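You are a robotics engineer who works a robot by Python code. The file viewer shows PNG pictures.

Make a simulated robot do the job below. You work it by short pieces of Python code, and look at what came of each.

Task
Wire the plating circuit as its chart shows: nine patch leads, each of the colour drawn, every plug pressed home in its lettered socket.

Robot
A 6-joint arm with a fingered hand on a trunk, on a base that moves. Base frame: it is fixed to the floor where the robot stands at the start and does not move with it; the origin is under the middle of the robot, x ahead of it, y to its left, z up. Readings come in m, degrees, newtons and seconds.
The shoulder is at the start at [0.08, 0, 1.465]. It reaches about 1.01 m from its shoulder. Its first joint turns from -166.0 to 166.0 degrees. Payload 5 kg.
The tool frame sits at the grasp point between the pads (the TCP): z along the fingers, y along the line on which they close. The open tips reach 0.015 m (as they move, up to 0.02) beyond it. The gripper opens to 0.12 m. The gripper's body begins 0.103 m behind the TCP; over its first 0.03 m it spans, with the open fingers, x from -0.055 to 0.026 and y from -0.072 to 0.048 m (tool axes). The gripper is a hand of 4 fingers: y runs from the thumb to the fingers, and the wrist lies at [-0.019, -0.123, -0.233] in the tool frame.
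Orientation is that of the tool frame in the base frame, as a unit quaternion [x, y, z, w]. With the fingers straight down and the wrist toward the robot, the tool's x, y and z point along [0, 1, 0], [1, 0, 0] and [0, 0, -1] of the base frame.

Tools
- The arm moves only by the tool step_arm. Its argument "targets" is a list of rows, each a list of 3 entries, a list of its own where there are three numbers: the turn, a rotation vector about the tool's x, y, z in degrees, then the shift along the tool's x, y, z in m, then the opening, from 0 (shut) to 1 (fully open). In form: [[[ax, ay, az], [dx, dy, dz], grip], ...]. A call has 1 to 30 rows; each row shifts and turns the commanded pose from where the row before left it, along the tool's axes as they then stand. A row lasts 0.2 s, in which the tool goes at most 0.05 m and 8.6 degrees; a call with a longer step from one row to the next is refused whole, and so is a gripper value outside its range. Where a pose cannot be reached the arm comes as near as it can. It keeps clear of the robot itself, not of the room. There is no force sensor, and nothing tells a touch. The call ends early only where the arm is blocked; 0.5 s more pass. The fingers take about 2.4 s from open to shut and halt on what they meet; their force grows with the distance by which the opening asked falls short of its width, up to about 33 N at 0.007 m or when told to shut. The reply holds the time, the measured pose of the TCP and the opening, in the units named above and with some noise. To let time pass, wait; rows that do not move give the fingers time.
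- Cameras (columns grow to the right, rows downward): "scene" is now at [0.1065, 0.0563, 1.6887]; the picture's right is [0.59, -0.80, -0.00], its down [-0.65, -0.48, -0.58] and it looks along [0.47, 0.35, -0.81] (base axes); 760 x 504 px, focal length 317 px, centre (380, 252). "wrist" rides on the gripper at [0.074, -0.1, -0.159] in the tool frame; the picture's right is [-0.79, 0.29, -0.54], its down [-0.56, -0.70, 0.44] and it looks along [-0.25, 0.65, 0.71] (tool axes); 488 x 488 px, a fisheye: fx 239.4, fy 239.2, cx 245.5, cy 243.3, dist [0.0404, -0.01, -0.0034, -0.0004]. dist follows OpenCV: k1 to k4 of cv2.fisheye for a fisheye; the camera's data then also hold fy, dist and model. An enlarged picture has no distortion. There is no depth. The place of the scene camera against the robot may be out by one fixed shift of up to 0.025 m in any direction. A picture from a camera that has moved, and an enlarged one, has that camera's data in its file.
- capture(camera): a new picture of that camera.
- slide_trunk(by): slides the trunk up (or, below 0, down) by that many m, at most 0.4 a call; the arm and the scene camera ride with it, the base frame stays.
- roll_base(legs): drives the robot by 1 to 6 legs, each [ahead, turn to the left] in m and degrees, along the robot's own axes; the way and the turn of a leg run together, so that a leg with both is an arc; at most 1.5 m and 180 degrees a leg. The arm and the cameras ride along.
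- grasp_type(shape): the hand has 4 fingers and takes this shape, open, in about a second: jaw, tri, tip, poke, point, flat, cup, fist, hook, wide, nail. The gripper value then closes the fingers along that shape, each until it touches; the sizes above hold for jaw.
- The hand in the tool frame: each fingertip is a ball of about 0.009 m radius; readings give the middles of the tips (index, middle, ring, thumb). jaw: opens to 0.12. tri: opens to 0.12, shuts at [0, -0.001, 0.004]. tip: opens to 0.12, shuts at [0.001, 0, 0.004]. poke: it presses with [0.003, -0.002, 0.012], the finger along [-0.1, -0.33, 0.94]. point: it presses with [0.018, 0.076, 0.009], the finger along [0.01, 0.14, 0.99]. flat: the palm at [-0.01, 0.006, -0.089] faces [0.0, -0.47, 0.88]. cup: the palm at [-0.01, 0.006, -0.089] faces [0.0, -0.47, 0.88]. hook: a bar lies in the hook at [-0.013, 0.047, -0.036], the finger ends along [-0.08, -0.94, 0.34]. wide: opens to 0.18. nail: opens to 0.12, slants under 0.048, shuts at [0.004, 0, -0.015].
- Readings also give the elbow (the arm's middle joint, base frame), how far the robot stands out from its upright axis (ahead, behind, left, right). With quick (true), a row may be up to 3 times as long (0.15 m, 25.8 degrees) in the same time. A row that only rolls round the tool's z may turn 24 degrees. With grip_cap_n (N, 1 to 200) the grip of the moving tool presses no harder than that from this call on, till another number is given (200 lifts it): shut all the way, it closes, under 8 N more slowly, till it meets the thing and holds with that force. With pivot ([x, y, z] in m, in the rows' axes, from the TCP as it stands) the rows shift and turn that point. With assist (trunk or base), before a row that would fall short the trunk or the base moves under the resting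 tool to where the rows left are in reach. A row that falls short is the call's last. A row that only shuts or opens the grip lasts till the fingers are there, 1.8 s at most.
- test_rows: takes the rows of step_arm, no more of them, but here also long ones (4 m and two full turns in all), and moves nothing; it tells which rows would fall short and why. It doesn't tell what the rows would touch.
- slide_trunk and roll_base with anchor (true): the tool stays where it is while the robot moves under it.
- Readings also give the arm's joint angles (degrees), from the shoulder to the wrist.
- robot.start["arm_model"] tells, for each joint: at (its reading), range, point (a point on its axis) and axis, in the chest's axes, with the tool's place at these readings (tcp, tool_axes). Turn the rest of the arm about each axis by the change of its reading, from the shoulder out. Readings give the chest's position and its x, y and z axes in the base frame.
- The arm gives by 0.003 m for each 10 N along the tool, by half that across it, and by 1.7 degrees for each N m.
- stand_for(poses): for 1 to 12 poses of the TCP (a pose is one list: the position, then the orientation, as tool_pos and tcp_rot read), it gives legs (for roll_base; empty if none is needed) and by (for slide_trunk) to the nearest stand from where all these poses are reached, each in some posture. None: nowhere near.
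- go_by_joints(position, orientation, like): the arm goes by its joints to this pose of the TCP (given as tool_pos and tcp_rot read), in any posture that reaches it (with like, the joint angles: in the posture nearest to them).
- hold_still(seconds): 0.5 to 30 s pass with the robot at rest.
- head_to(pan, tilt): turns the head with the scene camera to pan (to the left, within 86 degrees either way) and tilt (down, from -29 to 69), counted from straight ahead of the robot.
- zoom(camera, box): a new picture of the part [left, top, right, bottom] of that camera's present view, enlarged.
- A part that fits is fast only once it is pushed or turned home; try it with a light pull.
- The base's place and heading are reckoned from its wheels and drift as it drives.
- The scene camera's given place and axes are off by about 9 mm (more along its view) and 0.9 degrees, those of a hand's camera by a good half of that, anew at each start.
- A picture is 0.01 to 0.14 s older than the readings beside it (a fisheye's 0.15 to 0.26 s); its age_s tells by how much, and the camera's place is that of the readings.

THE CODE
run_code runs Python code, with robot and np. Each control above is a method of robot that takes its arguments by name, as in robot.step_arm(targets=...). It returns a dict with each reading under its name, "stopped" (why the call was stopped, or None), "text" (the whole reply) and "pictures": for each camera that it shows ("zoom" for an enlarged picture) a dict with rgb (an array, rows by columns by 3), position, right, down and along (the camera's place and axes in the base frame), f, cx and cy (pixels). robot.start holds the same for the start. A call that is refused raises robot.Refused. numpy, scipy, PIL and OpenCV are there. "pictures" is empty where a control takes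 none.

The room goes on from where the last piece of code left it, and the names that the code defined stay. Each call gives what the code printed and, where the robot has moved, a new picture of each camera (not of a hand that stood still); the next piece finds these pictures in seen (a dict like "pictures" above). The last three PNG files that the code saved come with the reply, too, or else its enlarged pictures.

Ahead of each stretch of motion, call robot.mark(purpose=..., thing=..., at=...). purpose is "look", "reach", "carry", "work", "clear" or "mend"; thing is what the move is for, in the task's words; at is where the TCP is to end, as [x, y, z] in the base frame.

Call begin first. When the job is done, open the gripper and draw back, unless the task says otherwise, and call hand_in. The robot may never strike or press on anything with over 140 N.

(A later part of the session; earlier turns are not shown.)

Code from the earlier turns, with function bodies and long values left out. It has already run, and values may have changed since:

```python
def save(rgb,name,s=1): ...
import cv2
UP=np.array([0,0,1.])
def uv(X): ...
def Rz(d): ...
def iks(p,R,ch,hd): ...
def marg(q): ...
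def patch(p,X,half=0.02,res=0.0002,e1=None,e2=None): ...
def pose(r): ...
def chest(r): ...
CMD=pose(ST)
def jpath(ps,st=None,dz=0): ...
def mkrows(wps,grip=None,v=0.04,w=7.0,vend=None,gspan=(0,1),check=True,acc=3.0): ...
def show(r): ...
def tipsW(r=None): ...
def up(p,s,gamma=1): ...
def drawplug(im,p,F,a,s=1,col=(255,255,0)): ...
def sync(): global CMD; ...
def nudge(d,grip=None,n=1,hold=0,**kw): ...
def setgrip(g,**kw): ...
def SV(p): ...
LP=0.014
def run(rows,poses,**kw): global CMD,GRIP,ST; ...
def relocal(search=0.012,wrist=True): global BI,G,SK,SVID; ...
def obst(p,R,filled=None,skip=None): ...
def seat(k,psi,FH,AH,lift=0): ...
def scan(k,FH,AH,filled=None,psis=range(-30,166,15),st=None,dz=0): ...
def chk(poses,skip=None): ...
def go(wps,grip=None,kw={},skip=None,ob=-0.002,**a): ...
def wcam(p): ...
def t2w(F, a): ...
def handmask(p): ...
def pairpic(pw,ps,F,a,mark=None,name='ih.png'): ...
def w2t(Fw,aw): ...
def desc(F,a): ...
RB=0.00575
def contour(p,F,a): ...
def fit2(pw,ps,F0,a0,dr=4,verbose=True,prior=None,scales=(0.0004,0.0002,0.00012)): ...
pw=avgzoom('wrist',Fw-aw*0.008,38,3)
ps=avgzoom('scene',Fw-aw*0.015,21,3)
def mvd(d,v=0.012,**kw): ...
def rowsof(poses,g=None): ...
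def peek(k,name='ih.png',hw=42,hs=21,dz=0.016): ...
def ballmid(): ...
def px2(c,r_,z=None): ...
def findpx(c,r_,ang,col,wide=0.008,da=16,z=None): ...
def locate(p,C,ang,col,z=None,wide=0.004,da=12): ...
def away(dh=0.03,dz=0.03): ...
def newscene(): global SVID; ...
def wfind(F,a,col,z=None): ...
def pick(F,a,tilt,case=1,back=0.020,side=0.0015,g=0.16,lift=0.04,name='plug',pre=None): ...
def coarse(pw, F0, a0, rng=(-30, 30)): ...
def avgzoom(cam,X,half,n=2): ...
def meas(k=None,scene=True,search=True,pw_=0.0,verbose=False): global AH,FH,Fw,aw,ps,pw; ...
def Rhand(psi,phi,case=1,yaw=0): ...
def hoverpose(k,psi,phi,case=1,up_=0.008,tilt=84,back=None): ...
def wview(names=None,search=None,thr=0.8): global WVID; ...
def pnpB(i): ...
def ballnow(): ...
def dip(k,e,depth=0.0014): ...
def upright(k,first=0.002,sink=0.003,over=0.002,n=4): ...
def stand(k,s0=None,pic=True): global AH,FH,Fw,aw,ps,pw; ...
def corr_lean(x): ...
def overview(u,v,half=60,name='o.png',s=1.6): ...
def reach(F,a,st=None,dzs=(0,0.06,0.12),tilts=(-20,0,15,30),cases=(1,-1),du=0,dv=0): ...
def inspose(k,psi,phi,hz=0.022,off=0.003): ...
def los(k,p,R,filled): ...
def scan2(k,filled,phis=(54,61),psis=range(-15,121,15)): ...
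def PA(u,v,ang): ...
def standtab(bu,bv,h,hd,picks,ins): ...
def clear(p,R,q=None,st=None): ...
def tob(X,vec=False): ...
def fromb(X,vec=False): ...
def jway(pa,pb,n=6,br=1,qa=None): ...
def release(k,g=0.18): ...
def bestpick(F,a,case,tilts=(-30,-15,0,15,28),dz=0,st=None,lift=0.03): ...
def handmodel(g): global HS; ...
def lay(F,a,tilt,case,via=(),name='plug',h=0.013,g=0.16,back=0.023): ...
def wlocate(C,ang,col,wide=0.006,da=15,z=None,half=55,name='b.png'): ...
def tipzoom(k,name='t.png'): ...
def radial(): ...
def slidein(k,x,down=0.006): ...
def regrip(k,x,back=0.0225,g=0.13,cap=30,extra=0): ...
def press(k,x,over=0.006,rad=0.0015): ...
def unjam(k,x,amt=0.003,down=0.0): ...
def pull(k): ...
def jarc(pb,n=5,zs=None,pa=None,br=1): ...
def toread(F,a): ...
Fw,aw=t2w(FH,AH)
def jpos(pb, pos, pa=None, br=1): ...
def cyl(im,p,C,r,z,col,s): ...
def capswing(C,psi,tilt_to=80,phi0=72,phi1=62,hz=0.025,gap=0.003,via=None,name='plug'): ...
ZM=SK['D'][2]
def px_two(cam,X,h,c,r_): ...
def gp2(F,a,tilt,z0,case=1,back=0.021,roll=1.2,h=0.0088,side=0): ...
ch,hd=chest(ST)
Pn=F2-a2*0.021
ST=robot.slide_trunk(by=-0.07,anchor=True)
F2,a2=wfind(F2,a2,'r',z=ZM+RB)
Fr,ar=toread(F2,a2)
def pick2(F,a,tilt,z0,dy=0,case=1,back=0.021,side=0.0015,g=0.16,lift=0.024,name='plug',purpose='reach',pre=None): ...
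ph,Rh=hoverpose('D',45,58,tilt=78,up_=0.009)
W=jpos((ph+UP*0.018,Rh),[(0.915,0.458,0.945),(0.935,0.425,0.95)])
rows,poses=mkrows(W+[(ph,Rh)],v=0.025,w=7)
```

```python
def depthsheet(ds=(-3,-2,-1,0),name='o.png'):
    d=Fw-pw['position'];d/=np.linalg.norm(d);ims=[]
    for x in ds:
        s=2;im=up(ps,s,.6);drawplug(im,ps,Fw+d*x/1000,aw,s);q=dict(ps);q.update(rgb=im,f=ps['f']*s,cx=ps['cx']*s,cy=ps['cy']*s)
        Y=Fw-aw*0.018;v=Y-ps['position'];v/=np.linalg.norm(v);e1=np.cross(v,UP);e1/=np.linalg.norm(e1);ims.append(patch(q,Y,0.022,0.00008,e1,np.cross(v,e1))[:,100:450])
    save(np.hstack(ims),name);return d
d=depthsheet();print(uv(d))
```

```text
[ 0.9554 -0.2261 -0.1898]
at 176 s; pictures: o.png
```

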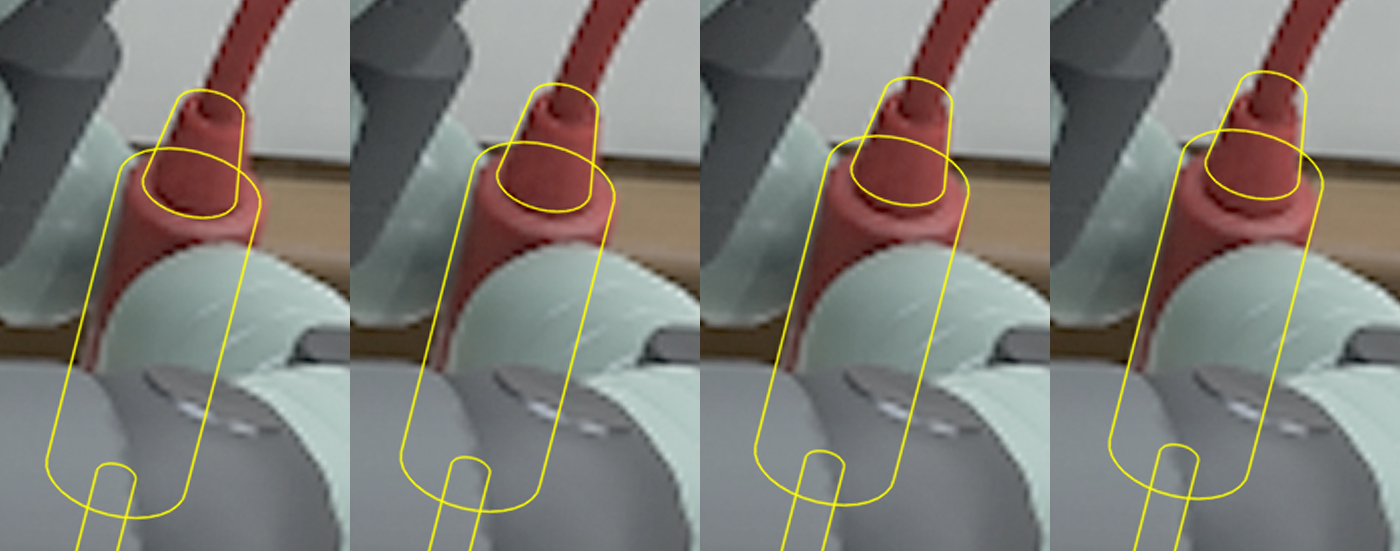

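```python
newscene()
Fw=Fw-d*0.0025;e=Fw+aw*(LP-0.0017)-SK['D'];print(uv(e)*1000)
robot.mark(purpose='work',thing='plug into socket D',at=(pose(ST)[0]-e-UP*0.013).tolist())
mvd(-e+UP*0.0035,v=0.006)
e=meas('D',search=False);tipzoom('D');d=depthsheet((-3,-2,-1,0))
```

```text
S53 12 [-0.   0.2  0. ] [ 0.01 -0.   -0.  ]
[-0.9531  1.3719 11.6684]
t 176.3 stop None tcp [0.9558 0.3901 0.9182] err mm [ 0.9  0.4 -0.9] deg [-0.14 -0.14 -0.24] w 0.0058 tips [0.0053, 0.01, -0.0134] [0.0029, -0.0141, -0.017]
   asked [ 1.  -1.4 -8.2] went [ 0.1 -0.6 -8.2]
W54 B0.95 G0.94 L0.95 res 0.02 [ 0.3 -0.8 -1.5] [-0.07  0.03  0.03]
in hand F [20.7 -1.7 -3.3] tilt 73.7 yaw 0.2 tip [34.1 -1.6  0.6] grip back 19.3 off [-1.9  0.3  6.5]
ball-socket mm [ 5.  -0.1  1.6] axis [-0.188  0.189 -0.964] lean 15.5
at 176 s; pictures: scene, wrist, ih.png, t.png, o.png
```

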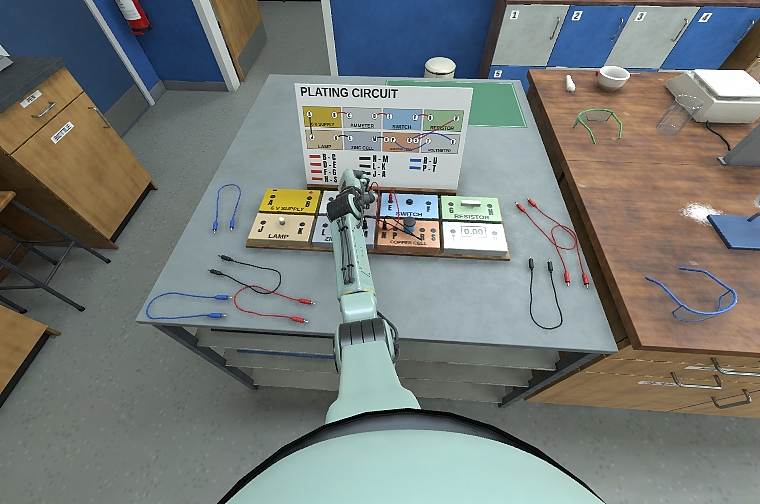

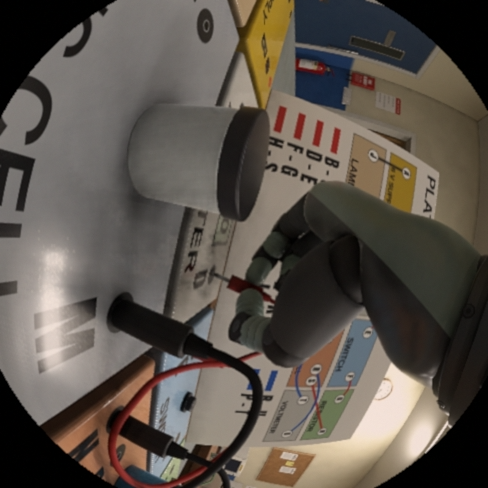

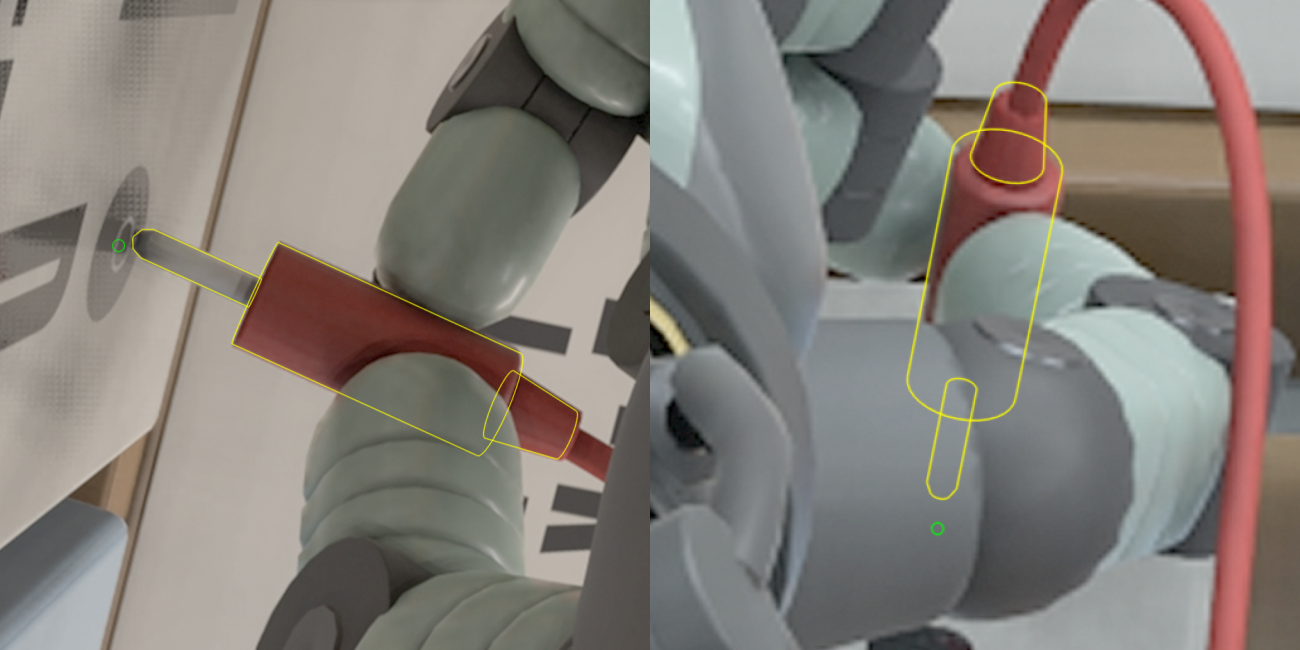

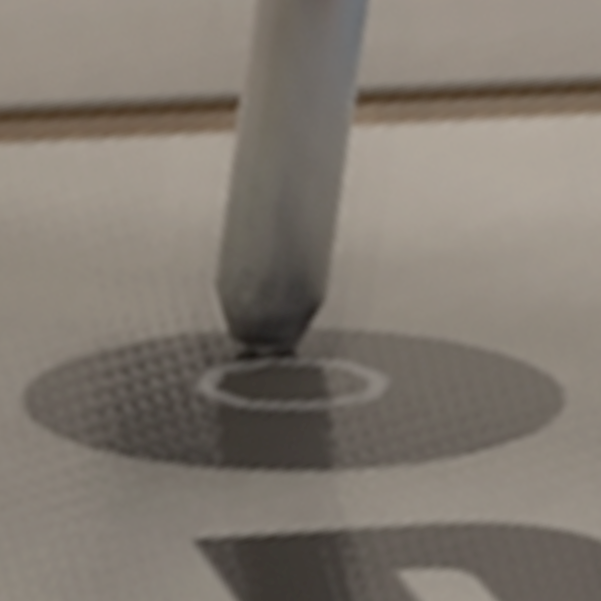

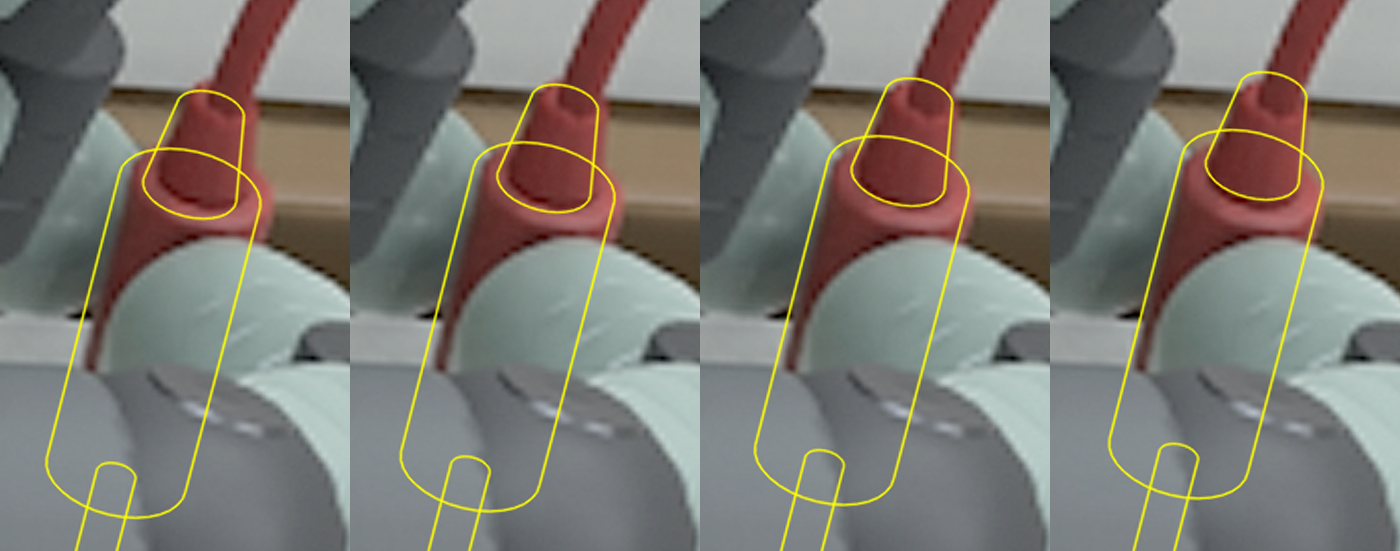

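```python
def tipzoom(k,name='t.png',ret=False):
    X=SK[k]+UP*0.002;p=avgzoom('wrist',X,20,4);d=X-p['position'];d/=np.linalg.norm(d);e1=np.cross(d,UP);e1/=np.linalg.norm(e1);e2=np.cross(d,e1)
    im=patch(p,X,0.009,0.00003,e1,e2);im=(255*(im/255.)**.7).astype(np.uint8);dh=np.cross(UP,e1)
    def P(Y):
        v=Y-p['position'];v=v*((X-p['position'])@d)/(v@d)+p['position']-X;return int(round(300+v@e1/0.00003)),int(round(300+v@e2/0.00003))
    for s in (-4,-2,0,2,4):
        y=P(SK[k]+dh*s/1000)[1];cv2.line(im,(0,y),(22 if s else 45,y),(255,255,0),1);cv2.line(im,(600-(22 if s else 45),y),(600,y),(255,255,0),1)
    for s in (-2,-1,0,1,2):
        x=P(SK[k]+e1*s/1000)[0];cv2.line(im,(x,560 if s==0 else 580),(x,600),(255,255,0),1)
    print('tipzoom: far',uv(dh).round(2),'right',uv(e1).round(2),'elev %.1f'%np.degrees(-np.arcsin(d[2])))
    if ret:return im,dh,e1
    save(im,name);return dh,e1
dh=d*[1,1,0];dh/=np.linalg.norm(dh);e1=np.cross(dh,UP)
mvd(-dh*0.0045+e1*0.0007+UP*0.0006,v=0.003)
newscene();e=meas('D',search=False);dh,e1=tipzoom('D')
```

```text
t 177.1 stop None tcp [0.9501 0.3913 0.9189] err mm [-0.2  1.2 -0.8] deg [-0.14 -0.14 -0.24] w 0.0058 tips [0.0053, 0.01, -0.0134] [0.0029, -0.0141, -0.017]
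   asked [-4.5  0.4  0.6] went [-5.7  1.2  0.7]
S55 13 [-0.   0.1 -0. ] [ 0.01 -0.   -0.  ]
W56 B0.91 G0.90 L0.90 P0.88 res 0.24 [-1.2 -1.   0.5] [-0.12  0.02 -0.05]
in hand F [19.   0.1 -1.5] tilt 65.2 yaw 6.5 tip [31.6  1.7  4.3] grip back 19.4 off [-2.6 -0.   5.6]
ball-socket mm [ 6.6 -0.6  1.4] axis [-0.007  0.165 -0.986] lean 9.5
tipzoom: far [ 0.97 -0.22  0.  ] right [-0.22 -0.97  0.  ] elev 14.4
at 177 s; pictures: scene, wrist, ih.png, t.png
```

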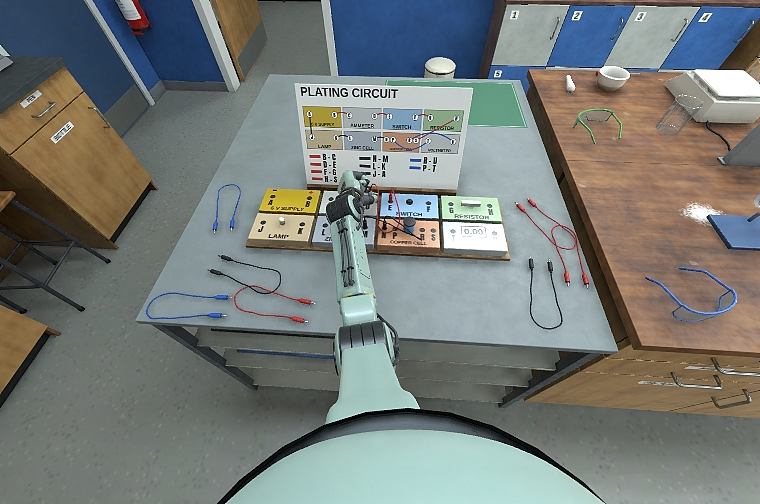

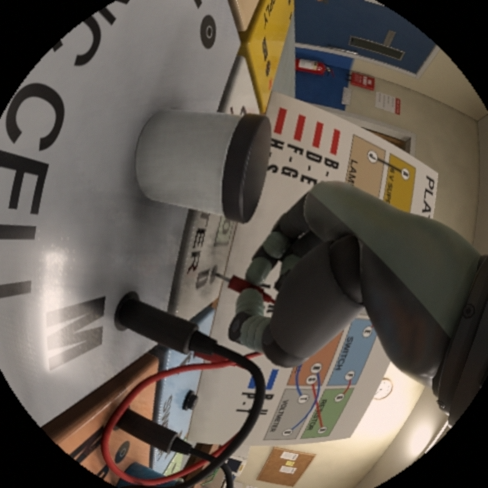

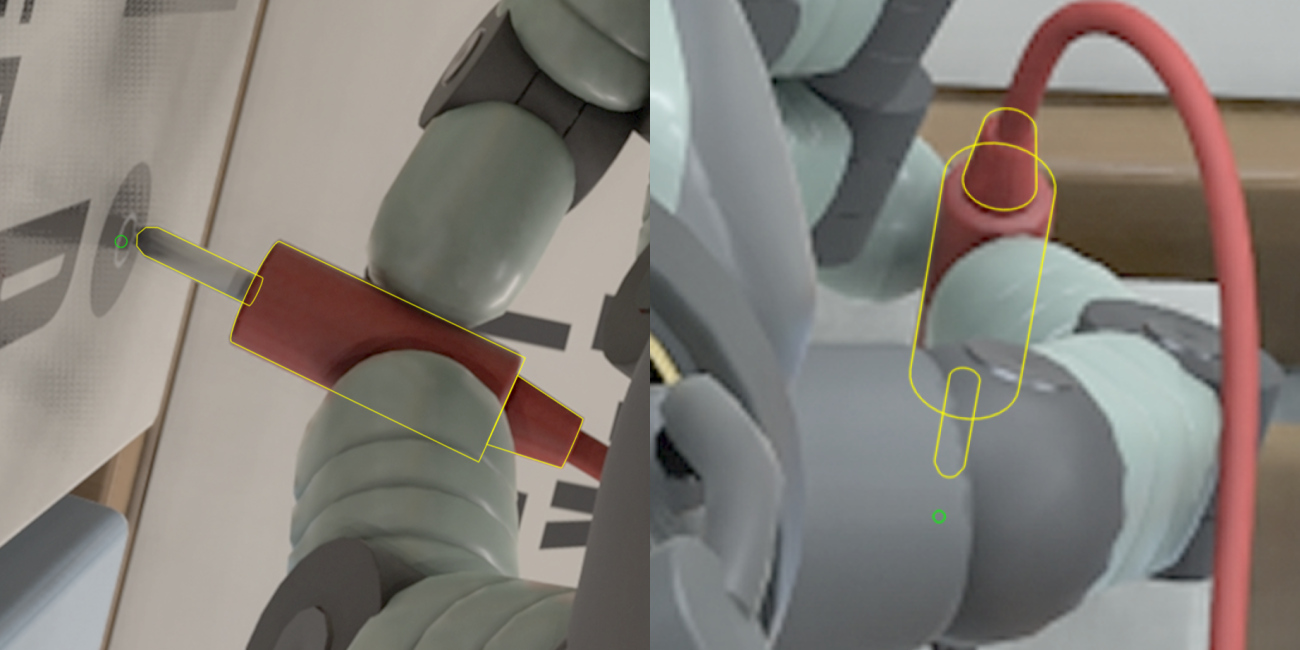

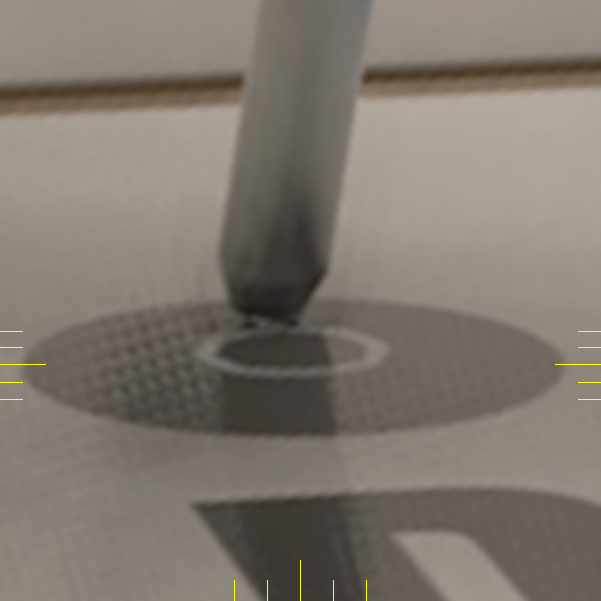

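```python
poses=[(CMD[0]+UP*0.002,CMD[1]),(CMD[0]+UP*0.002-dh*0.002+e1*0.0005,CMD[1])];run(rowsof(poses),poses)
FH=np.array([20.7,-2.2,-3.8])/1000;AH=np.array([np.sin(np.radians(71)),0,np.cos(np.radians(71))])
e=meas('D',search=False);dh,e1=tipzoom('D')
```

```text
t 177.7 stop None tcp [0.9491 0.39   0.9186] err mm [ 0.9 -0.1 -3.1] deg [-0.04 -0.16 -0.29] w 0.0058 tips [0.0053, 0.01, -0.0134] [0.0029, -0.0141, -0.017]
W57 B0.95 G0.91 L0.94 P0.89 res 0.04 [ 0.4 -0.   1.6] [-0.04 -0.03  0.1 ]
in hand F [21.  -2.6 -4.8] tilt 73.9 yaw 0.6 tip [34.5 -2.4 -0.9] grip back 19.1 off [-1.5 -0.7  5.1]
ball-socket mm [-0.4  0.2  2.4] axis [-0.186  0.198 -0.962] lean 15.8
tipzoom: far [ 0.98 -0.22  0.  ] right [-0.22 -0.98  0.  ] elev 14.6
at 178 s; pictures: scene, wrist, ih.png, t.png
```

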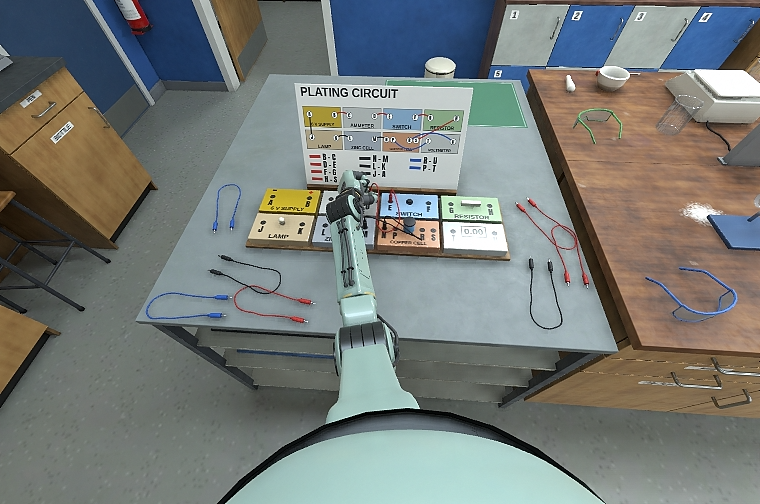

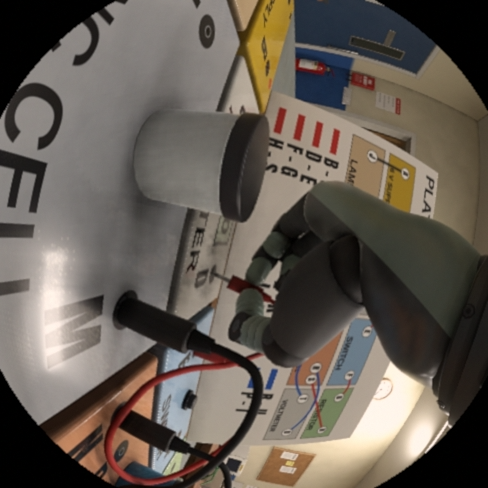

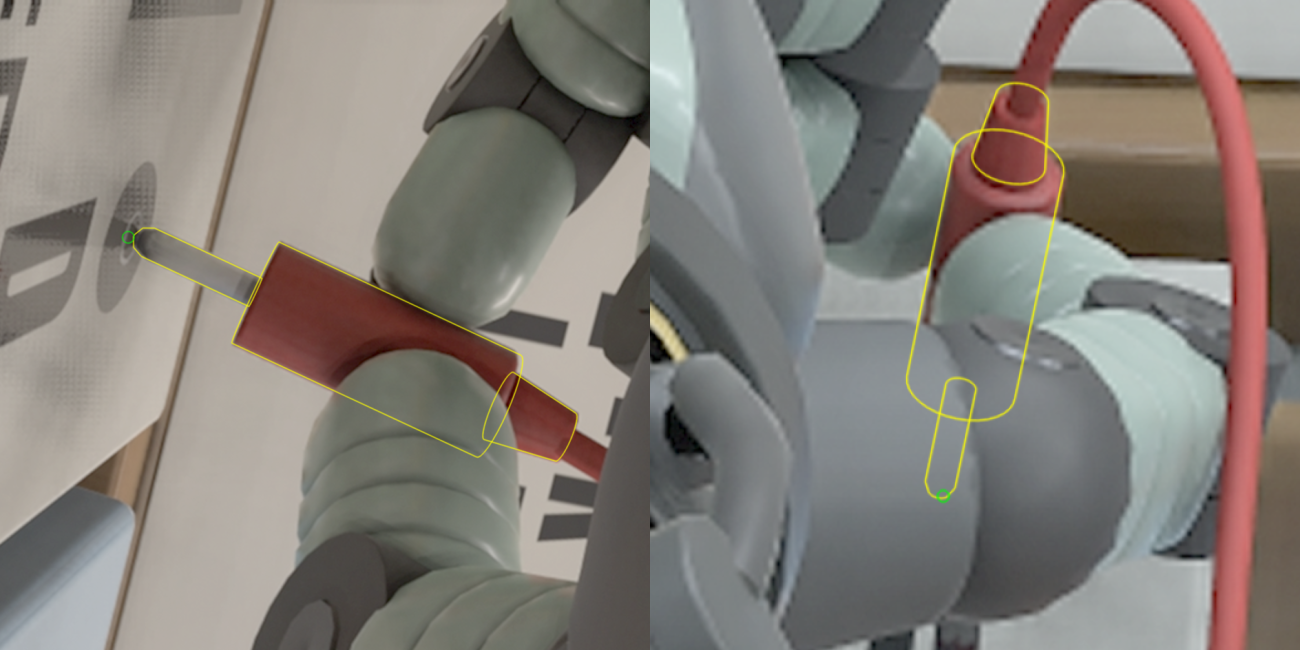

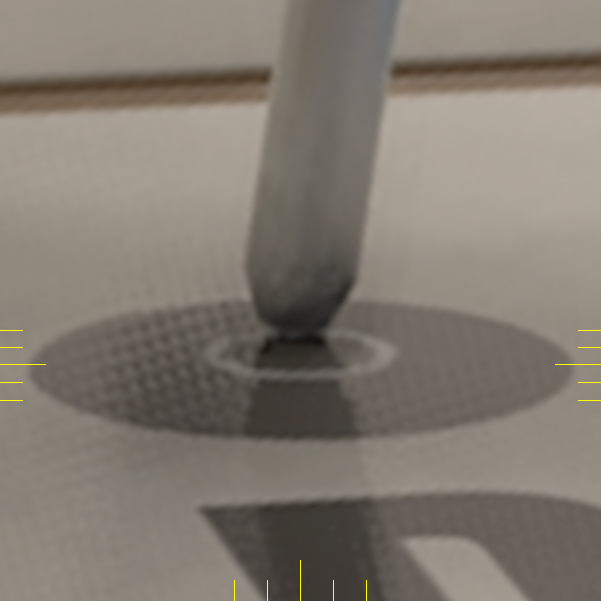

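```python
print(np.round(ST['joint angles'],2),jpath([CMD])[0].round(2))
mvd(-UP*0.0045,v=0.0025)
print(np.round(ST['joint angles'],2),jpath([CMD])[0].round(2))
e=meas('D',search=False);dh,e1=tipzoom('D')
```

```text
[-10.2  29.1   0.   66.2 -27.4 -34.4 -39.1] [-10.31  28.68   0.    67.1  -27.36 -34.93 -39.08]
t 178.4 stop None tcp [0.9495 0.3904 0.917 ] err mm [ 1.3  0.4 -0.2] deg [-0.14 -0.14 -0.24] w 0.0058 tips [0.0053, 0.01, -0.0134] [0.0029, -0.0141, -0.017]
   asked [ 0.   0.  -4.5] went [ 0.4  0.4 -1.6]
[-10.3  28.9   0.   65.7 -27.9 -33.9 -38.6] [-10.32  28.71   0.    66.31 -27.89 -34.25 -38.44]
W58 B0.95 G0.94 L0.94 P0.90 res 0.08 [ 0.7  0.5 -0.1] [-0.13 -0.02 -0.03]
in hand F [20.8 -2.3 -4.3] tilt 73.9 yaw 0.7 tip [34.3 -2.1 -0.4] grip back 19.1 off [-1.6 -0.5  5.6]
ball-socket mm [-1.4 -0.   0.3] axis [-0.185  0.198 -0.963] lean 15.7
tipzoom: far [ 0.98 -0.22  0.  ] right [-0.22 -0.98  0.  ] elev 13.9
at 178 s; pictures: scene, wrist, ih.png, t.png
```

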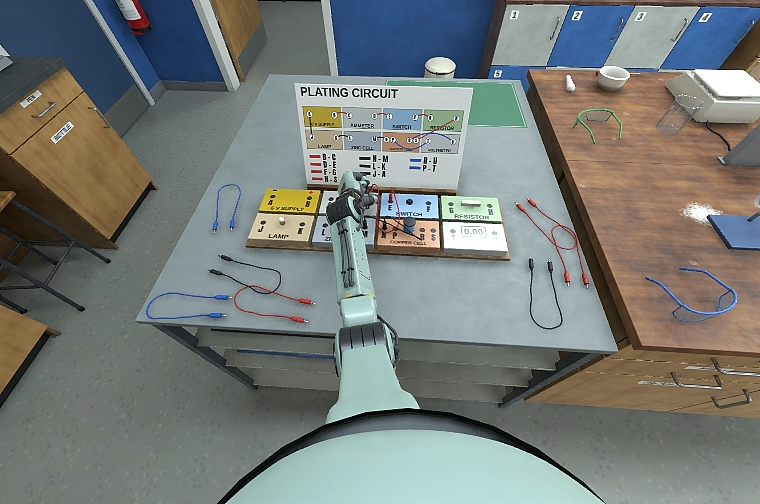

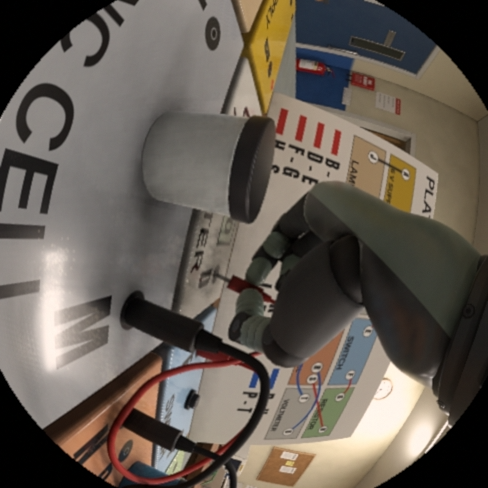

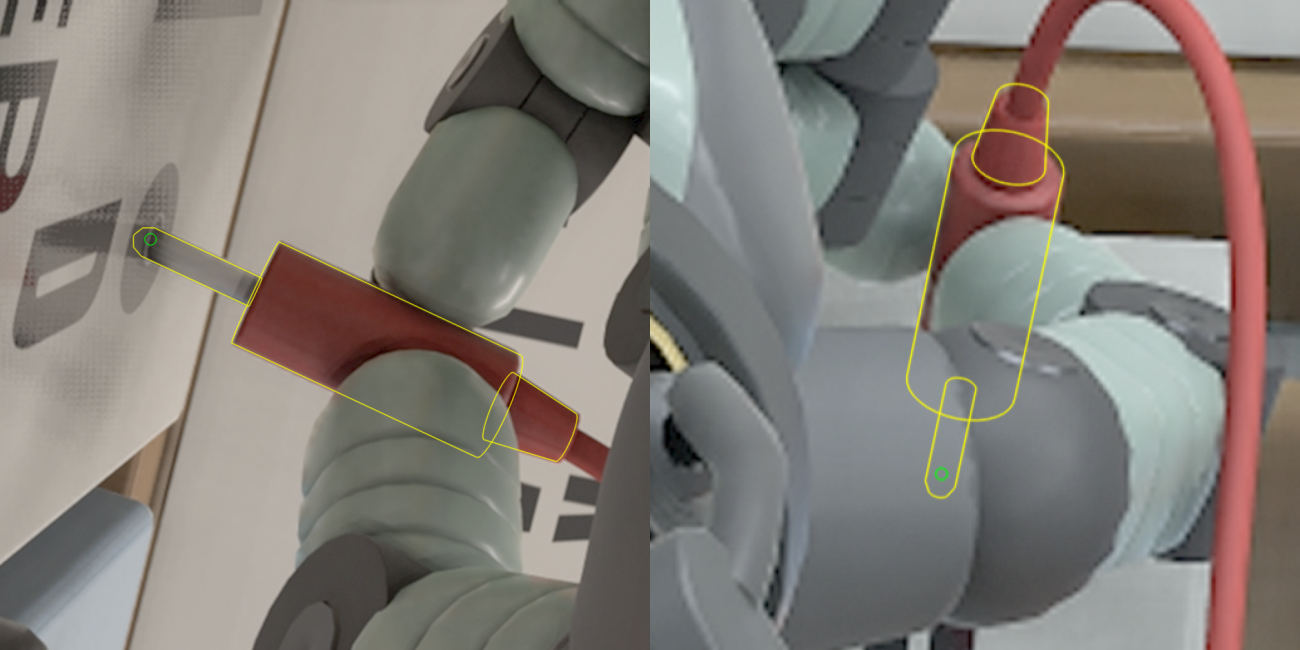

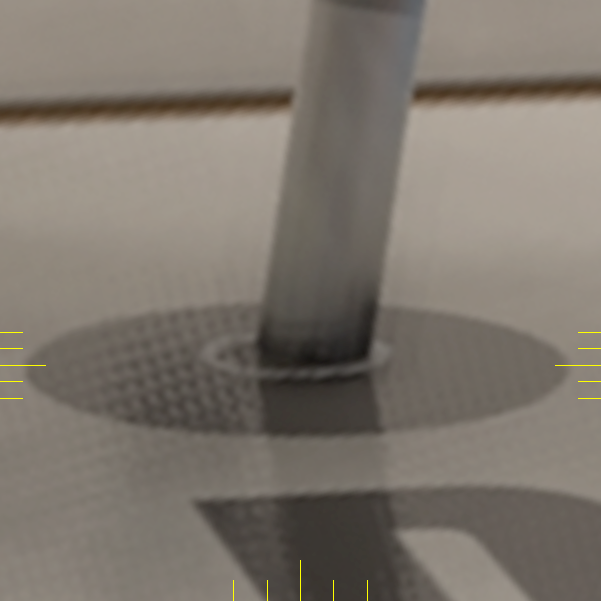

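```python
poses=upright('D',first=0.001,sink=0.003,over=0.0015,n=4);run(rowsof(poses),poses);x=stand('D')
```

```text
turn 0.6 pinch shift [-7.   7.5 -3.4]
nearest obstacle M 19
t 179.6 stop None tcp [0.9407 0.3985 0.9117] err mm [-0.5  1.  -1.1] deg [-0.26 -0.4  -0.07] w 0.0044 tips [0.0068, 0.0105, -0.0136] [0.0027, -0.0138, -0.0162]
W59 A0.95 B0.95 G0.93 L0.94 P0.86 res 0.17 [0.7 0.2 0.7] [-0.04  0.06 -0.02]
in hand F [14.5 -2.   0.3] tilt 55.8 yaw 4.7 tip [26.1 -0.9  8.1] grip back 16.5 off [-3.8 -1.8  5.9]
pin showing 10.6 mm, top leans fwd -5.0 left -1.1 deg [0.2 0. ] score 57.1
at 180 s; pictures: scene, wrist, ih.png
```

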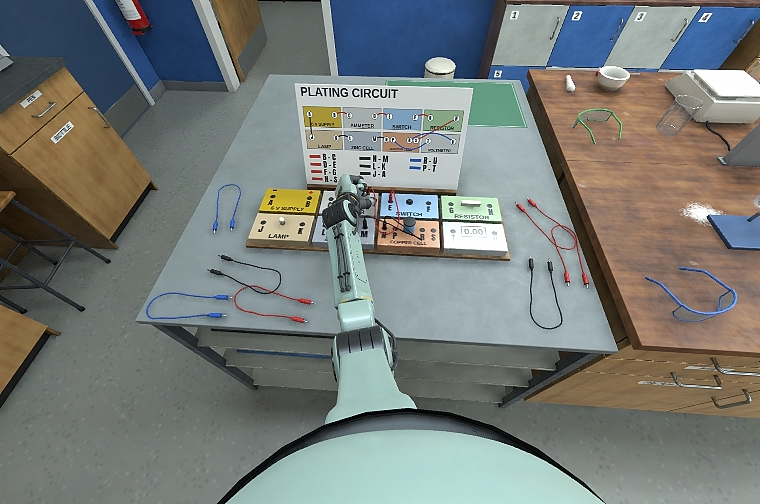

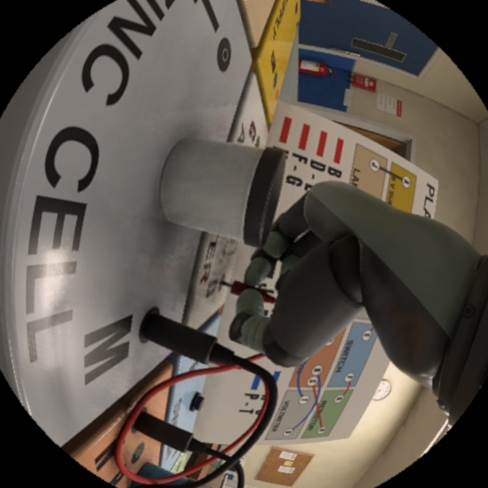

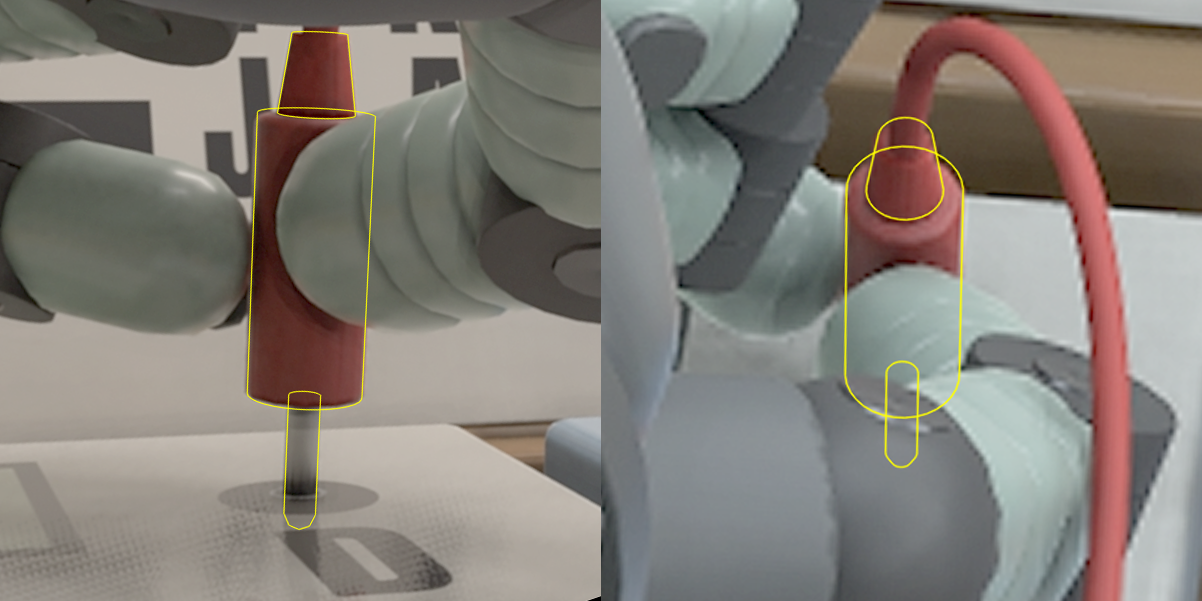

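```python
x[1]-=1.0
x=slidein('D',x,down=0.005)
```

```text
t 180.7 stop None tcp [0.9442 0.3985 0.9089] err mm [0.9 0.5 1.1] deg [-0.02 -0.06 -0.28] w 0.0048 tips [0.005, 0.011, -0.0138] [0.0023, -0.0141, -0.017]
W60 A0.95 B0.95 G0.93 L0.94 P0.88 res 0.21 [0.4 0.3 1.2] [-0.01  0.04  0.  ]
in hand F [12.3 -2.9 -2.2] tilt 59.8 yaw 0.4 tip [24.4 -2.8  4.8] grip back 14.1 off [-3.5 -1.5  6.1]
pin showing 9.4 mm, top leans fwd 1.4 left -0.8 deg [-0.   0.2] score 52.9
at 181 s; pictures: scene, wrist, ih.png
```

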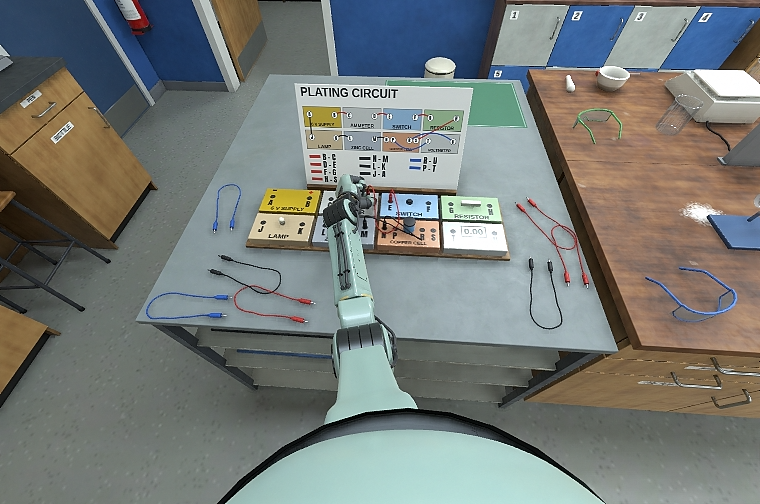

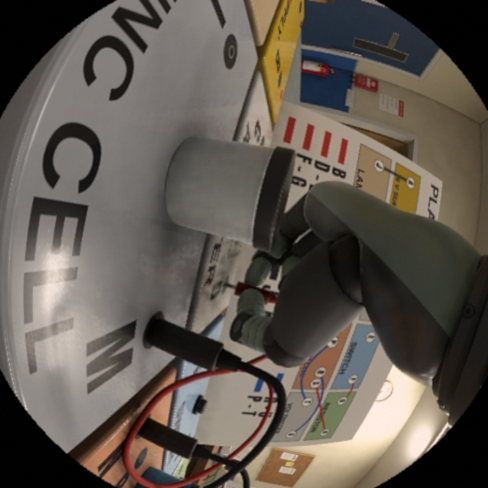

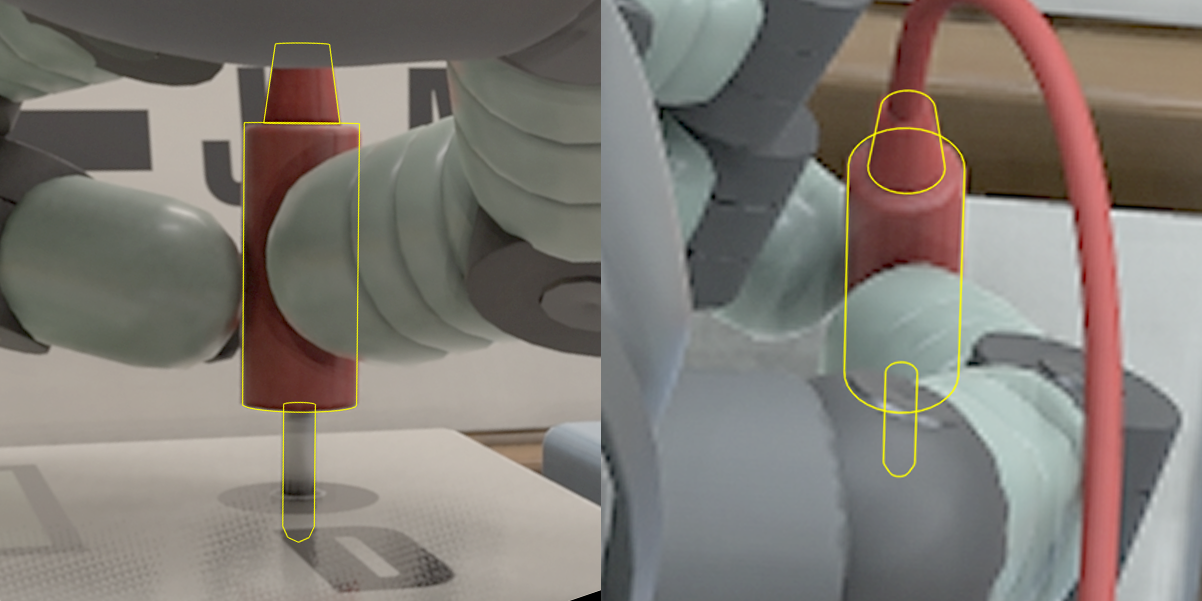

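```python
def yh():
    y=CMD[1][:,1].copy();y[2]=0;return y/np.linalg.norm(y)
x=regrip('D',x,extra=-yh()*0.002)
```

```text
t 183.7 stop None tcp [0.9469 0.3926 0.9167] err mm [ 0.7  0.8 -1.5] deg [-0.   -0.12 -0.26] w 0.0055 tips [0.005, 0.0106, -0.0151] [0.0025, -0.0115, -0.0192]
   asked [ 3.  -6.2 10.4] went [ 2.7 -5.9  7.8]
W61 B0.93 L0.91 P0.86 res 0.03 [-0.8 -2.6 -0.2] [-0.11  0.13 -0.06]
in hand F [22.5 -0.6 -2.7] tilt 62.2 yaw -0.8 tip [34.9 -0.8  3.8] grip back 23.3 off [-1.9  0.1  3.5]
pin showing 9.4 mm, top leans fwd 3.8 left -1.7 deg [0.2 0.2] score 47.6
at 184 s; pictures: scene, wrist, ih.png
```

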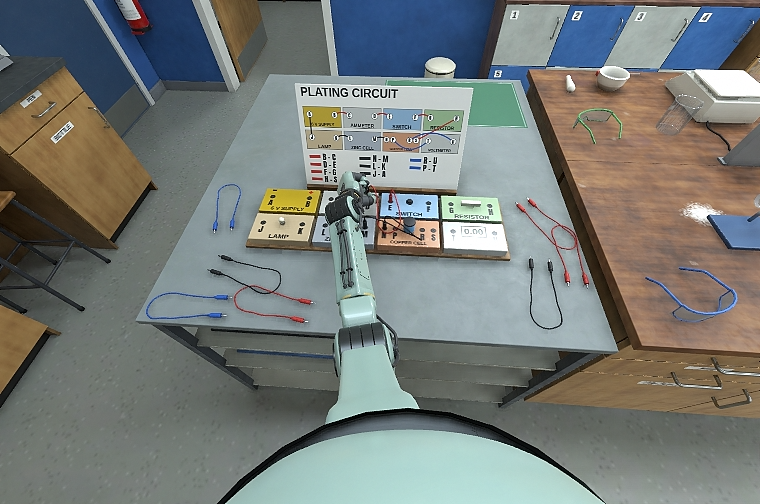

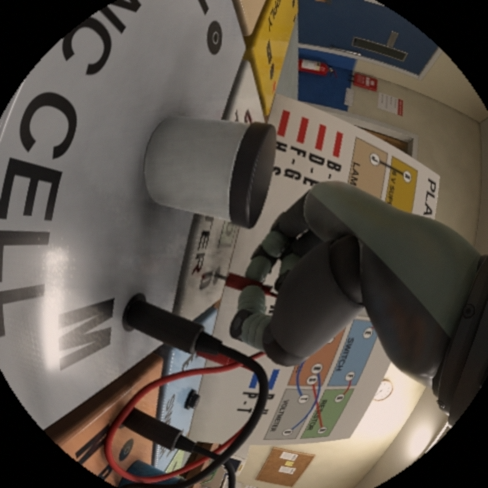

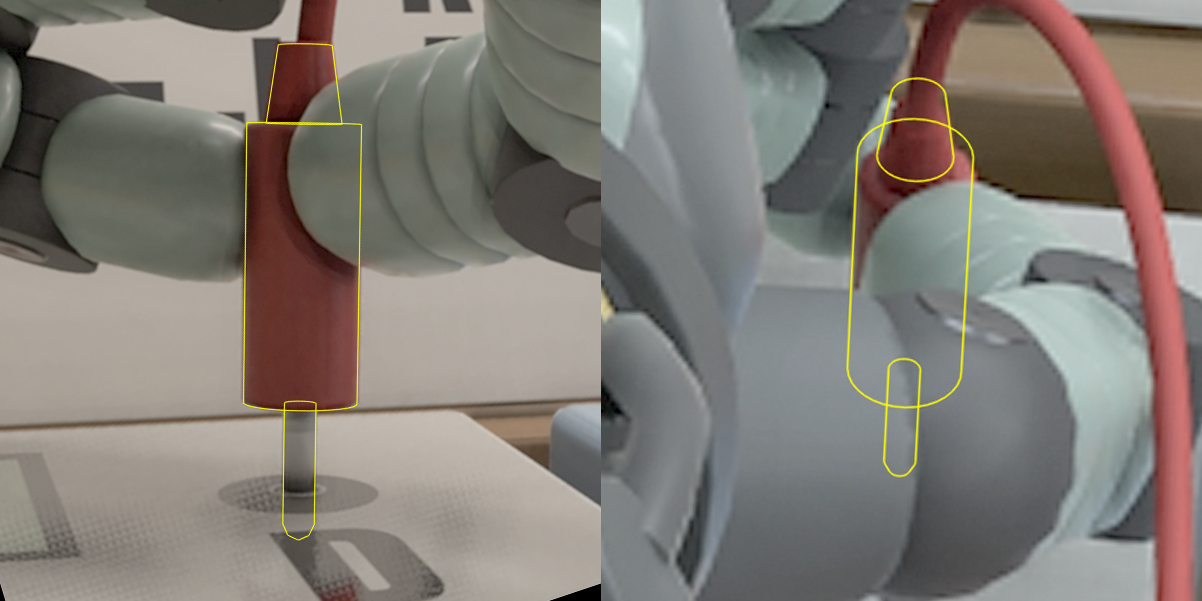

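```python
x[1]=2.2
x=press('D',x,over=0.005)
```

```text
t 184.8 stop None tcp [0.9453 0.3937 0.9102] err mm [2.1 1.1 6.4] deg [-0.34 -0.16  0.18] w 0.0055 tips [0.0048, 0.0119, -0.0143] [0.0025, -0.0119, -0.0187]
W62 B0.95 G0.93 L0.94 P0.85 res 0.09 [ 0.9  0.  -0.1] [-0.14 -0.02 -0.05]
in hand F [20.8 -0.6 -2.2] tilt 57.0 yaw 0.8 tip [32.5 -0.4  5.5] grip back 22.2 off [-1.5 -1.   2.3]
pin showing 4.3 mm, top leans fwd -1.3 left 0.6 deg [0.3 0.1] score 49.1
at 185 s; pictures: scene, wrist, ih.png
```

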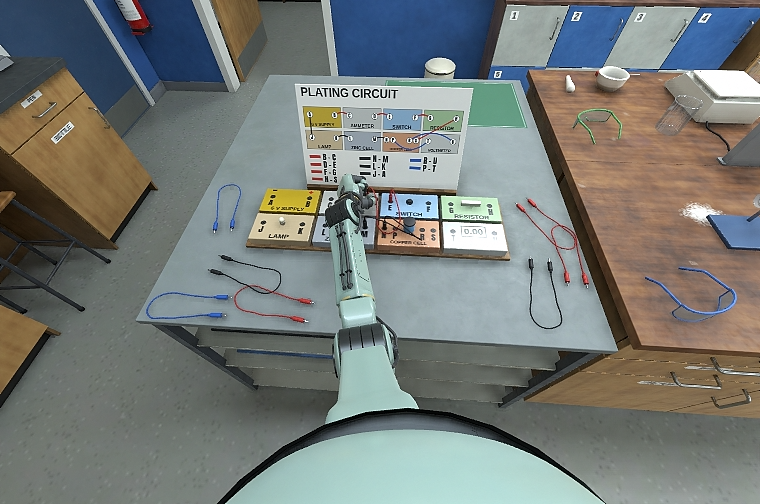

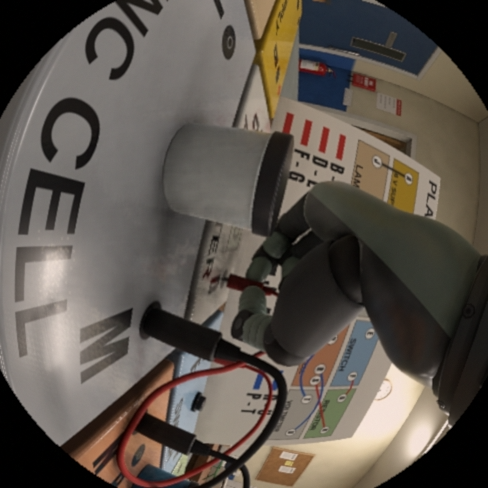

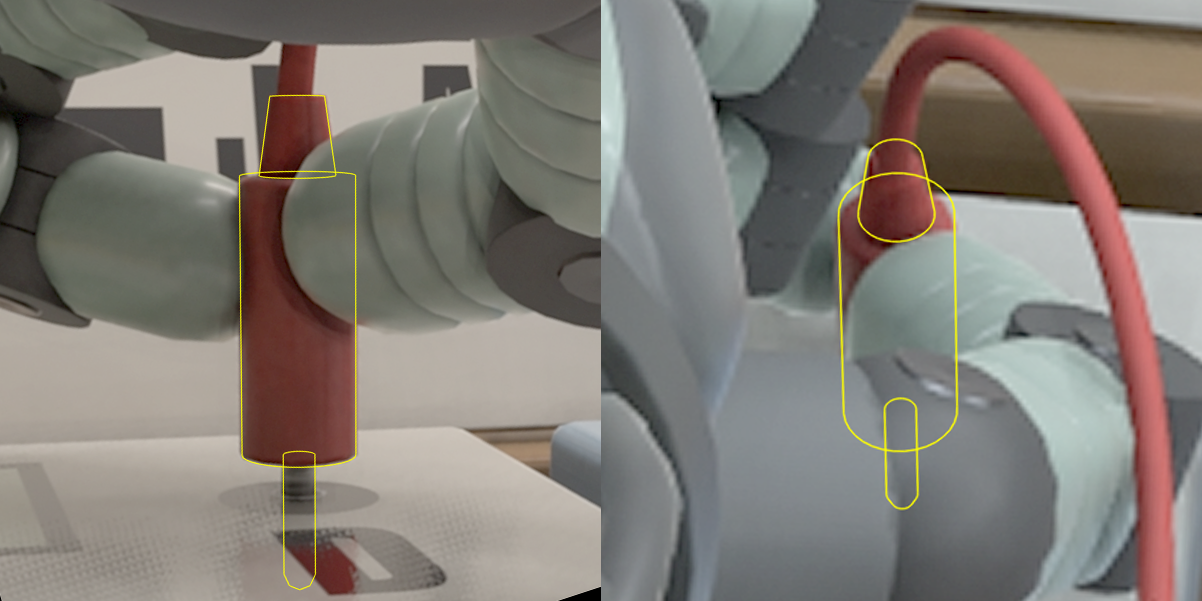

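```python
x=unjam('D',x,0.0025,0.0015)
```

```text
t 185.5 stop None tcp [0.9474 0.3922 0.906 ] err mm [2.3 1.3 3.7] deg [-0.39 -0.18  0.09] w 0.0055 tips [0.0048, 0.0119, -0.0143] [0.0025, -0.0119, -0.0187]
   asked [ 1.9 -1.6 -1.5] went [ 2.1 -1.5 -4.2]
W63 B0.92 G0.88 L0.87 P0.82 res 0.22 [-1.1 -1.4  0.6] [-0.06  0.04  0.03]
in hand F [22.5 -0.9 -2.6] tilt 62.6 yaw -1.9 tip [34.9 -1.4  3.8] grip back 23.1 off [-1.7 -0.2  3.2]
pin showing -0.9 mm, top leans fwd 4.7 left -1.4 deg [-0.2  0.2] score 45.0
at 186 s; pictures: scene, wrist, ih.png
```

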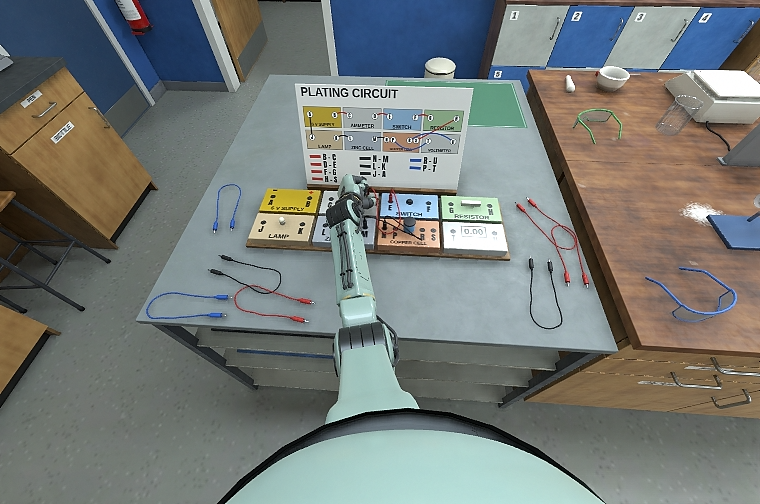

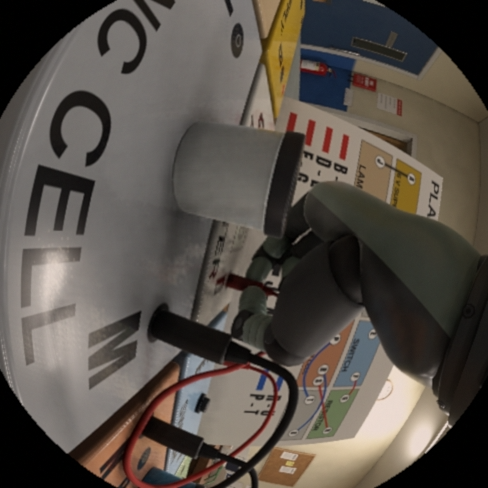

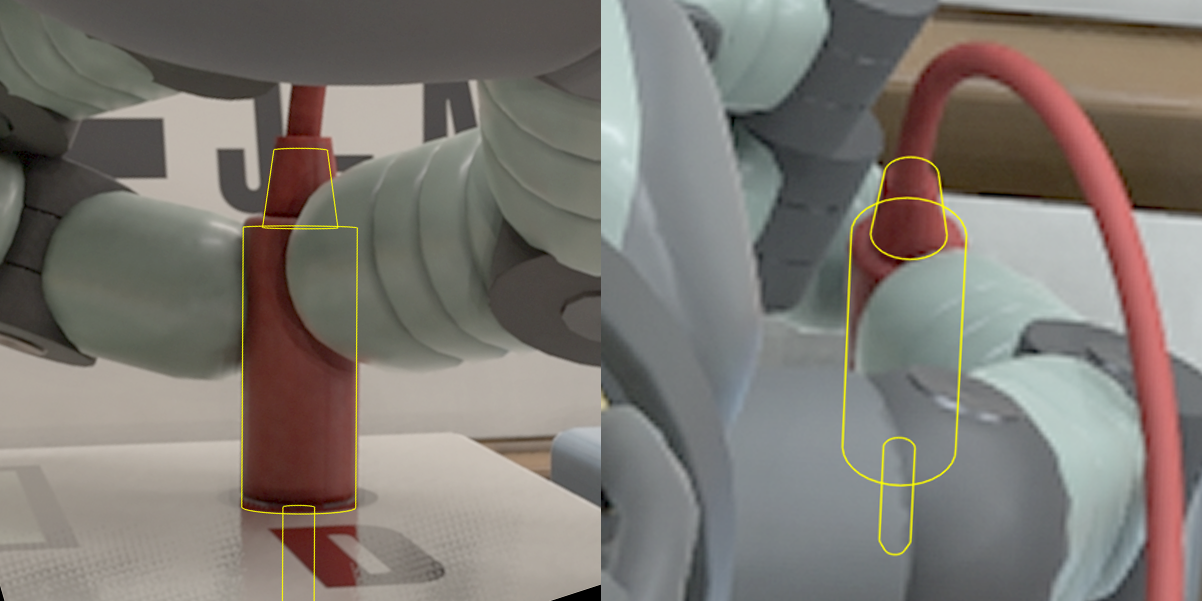

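```python
x=pull('D')
```

```text
t 186.8 stop None tcp [0.9467 0.3925 0.9091] err mm [ 0.2  0.9 -1.9] deg [ 0.02 -0.11 -0.43] w 0.0057 tips [0.0048, 0.0119, -0.0143] [0.0028, -0.0135, -0.0175]
hand rose 3.1
W64 B0.95 G0.93 L0.93 P0.86 res 0.10 [ 0.4 -0.7 -0.5] [-0.08  0.17 -0.05]
in hand F [23.8 -0.9 -1.6] tilt 63.2 yaw -0.1 tip [36.3 -1.   4.7] grip back 24.3 off [-1.7 -0.1  3.3]
pin showing -1.1 mm, top leans fwd 4.3 left -2.9 deg [-0.1 -0.2] score 45.7
at 187 s; pictures: scene, wrist, ih.png
```

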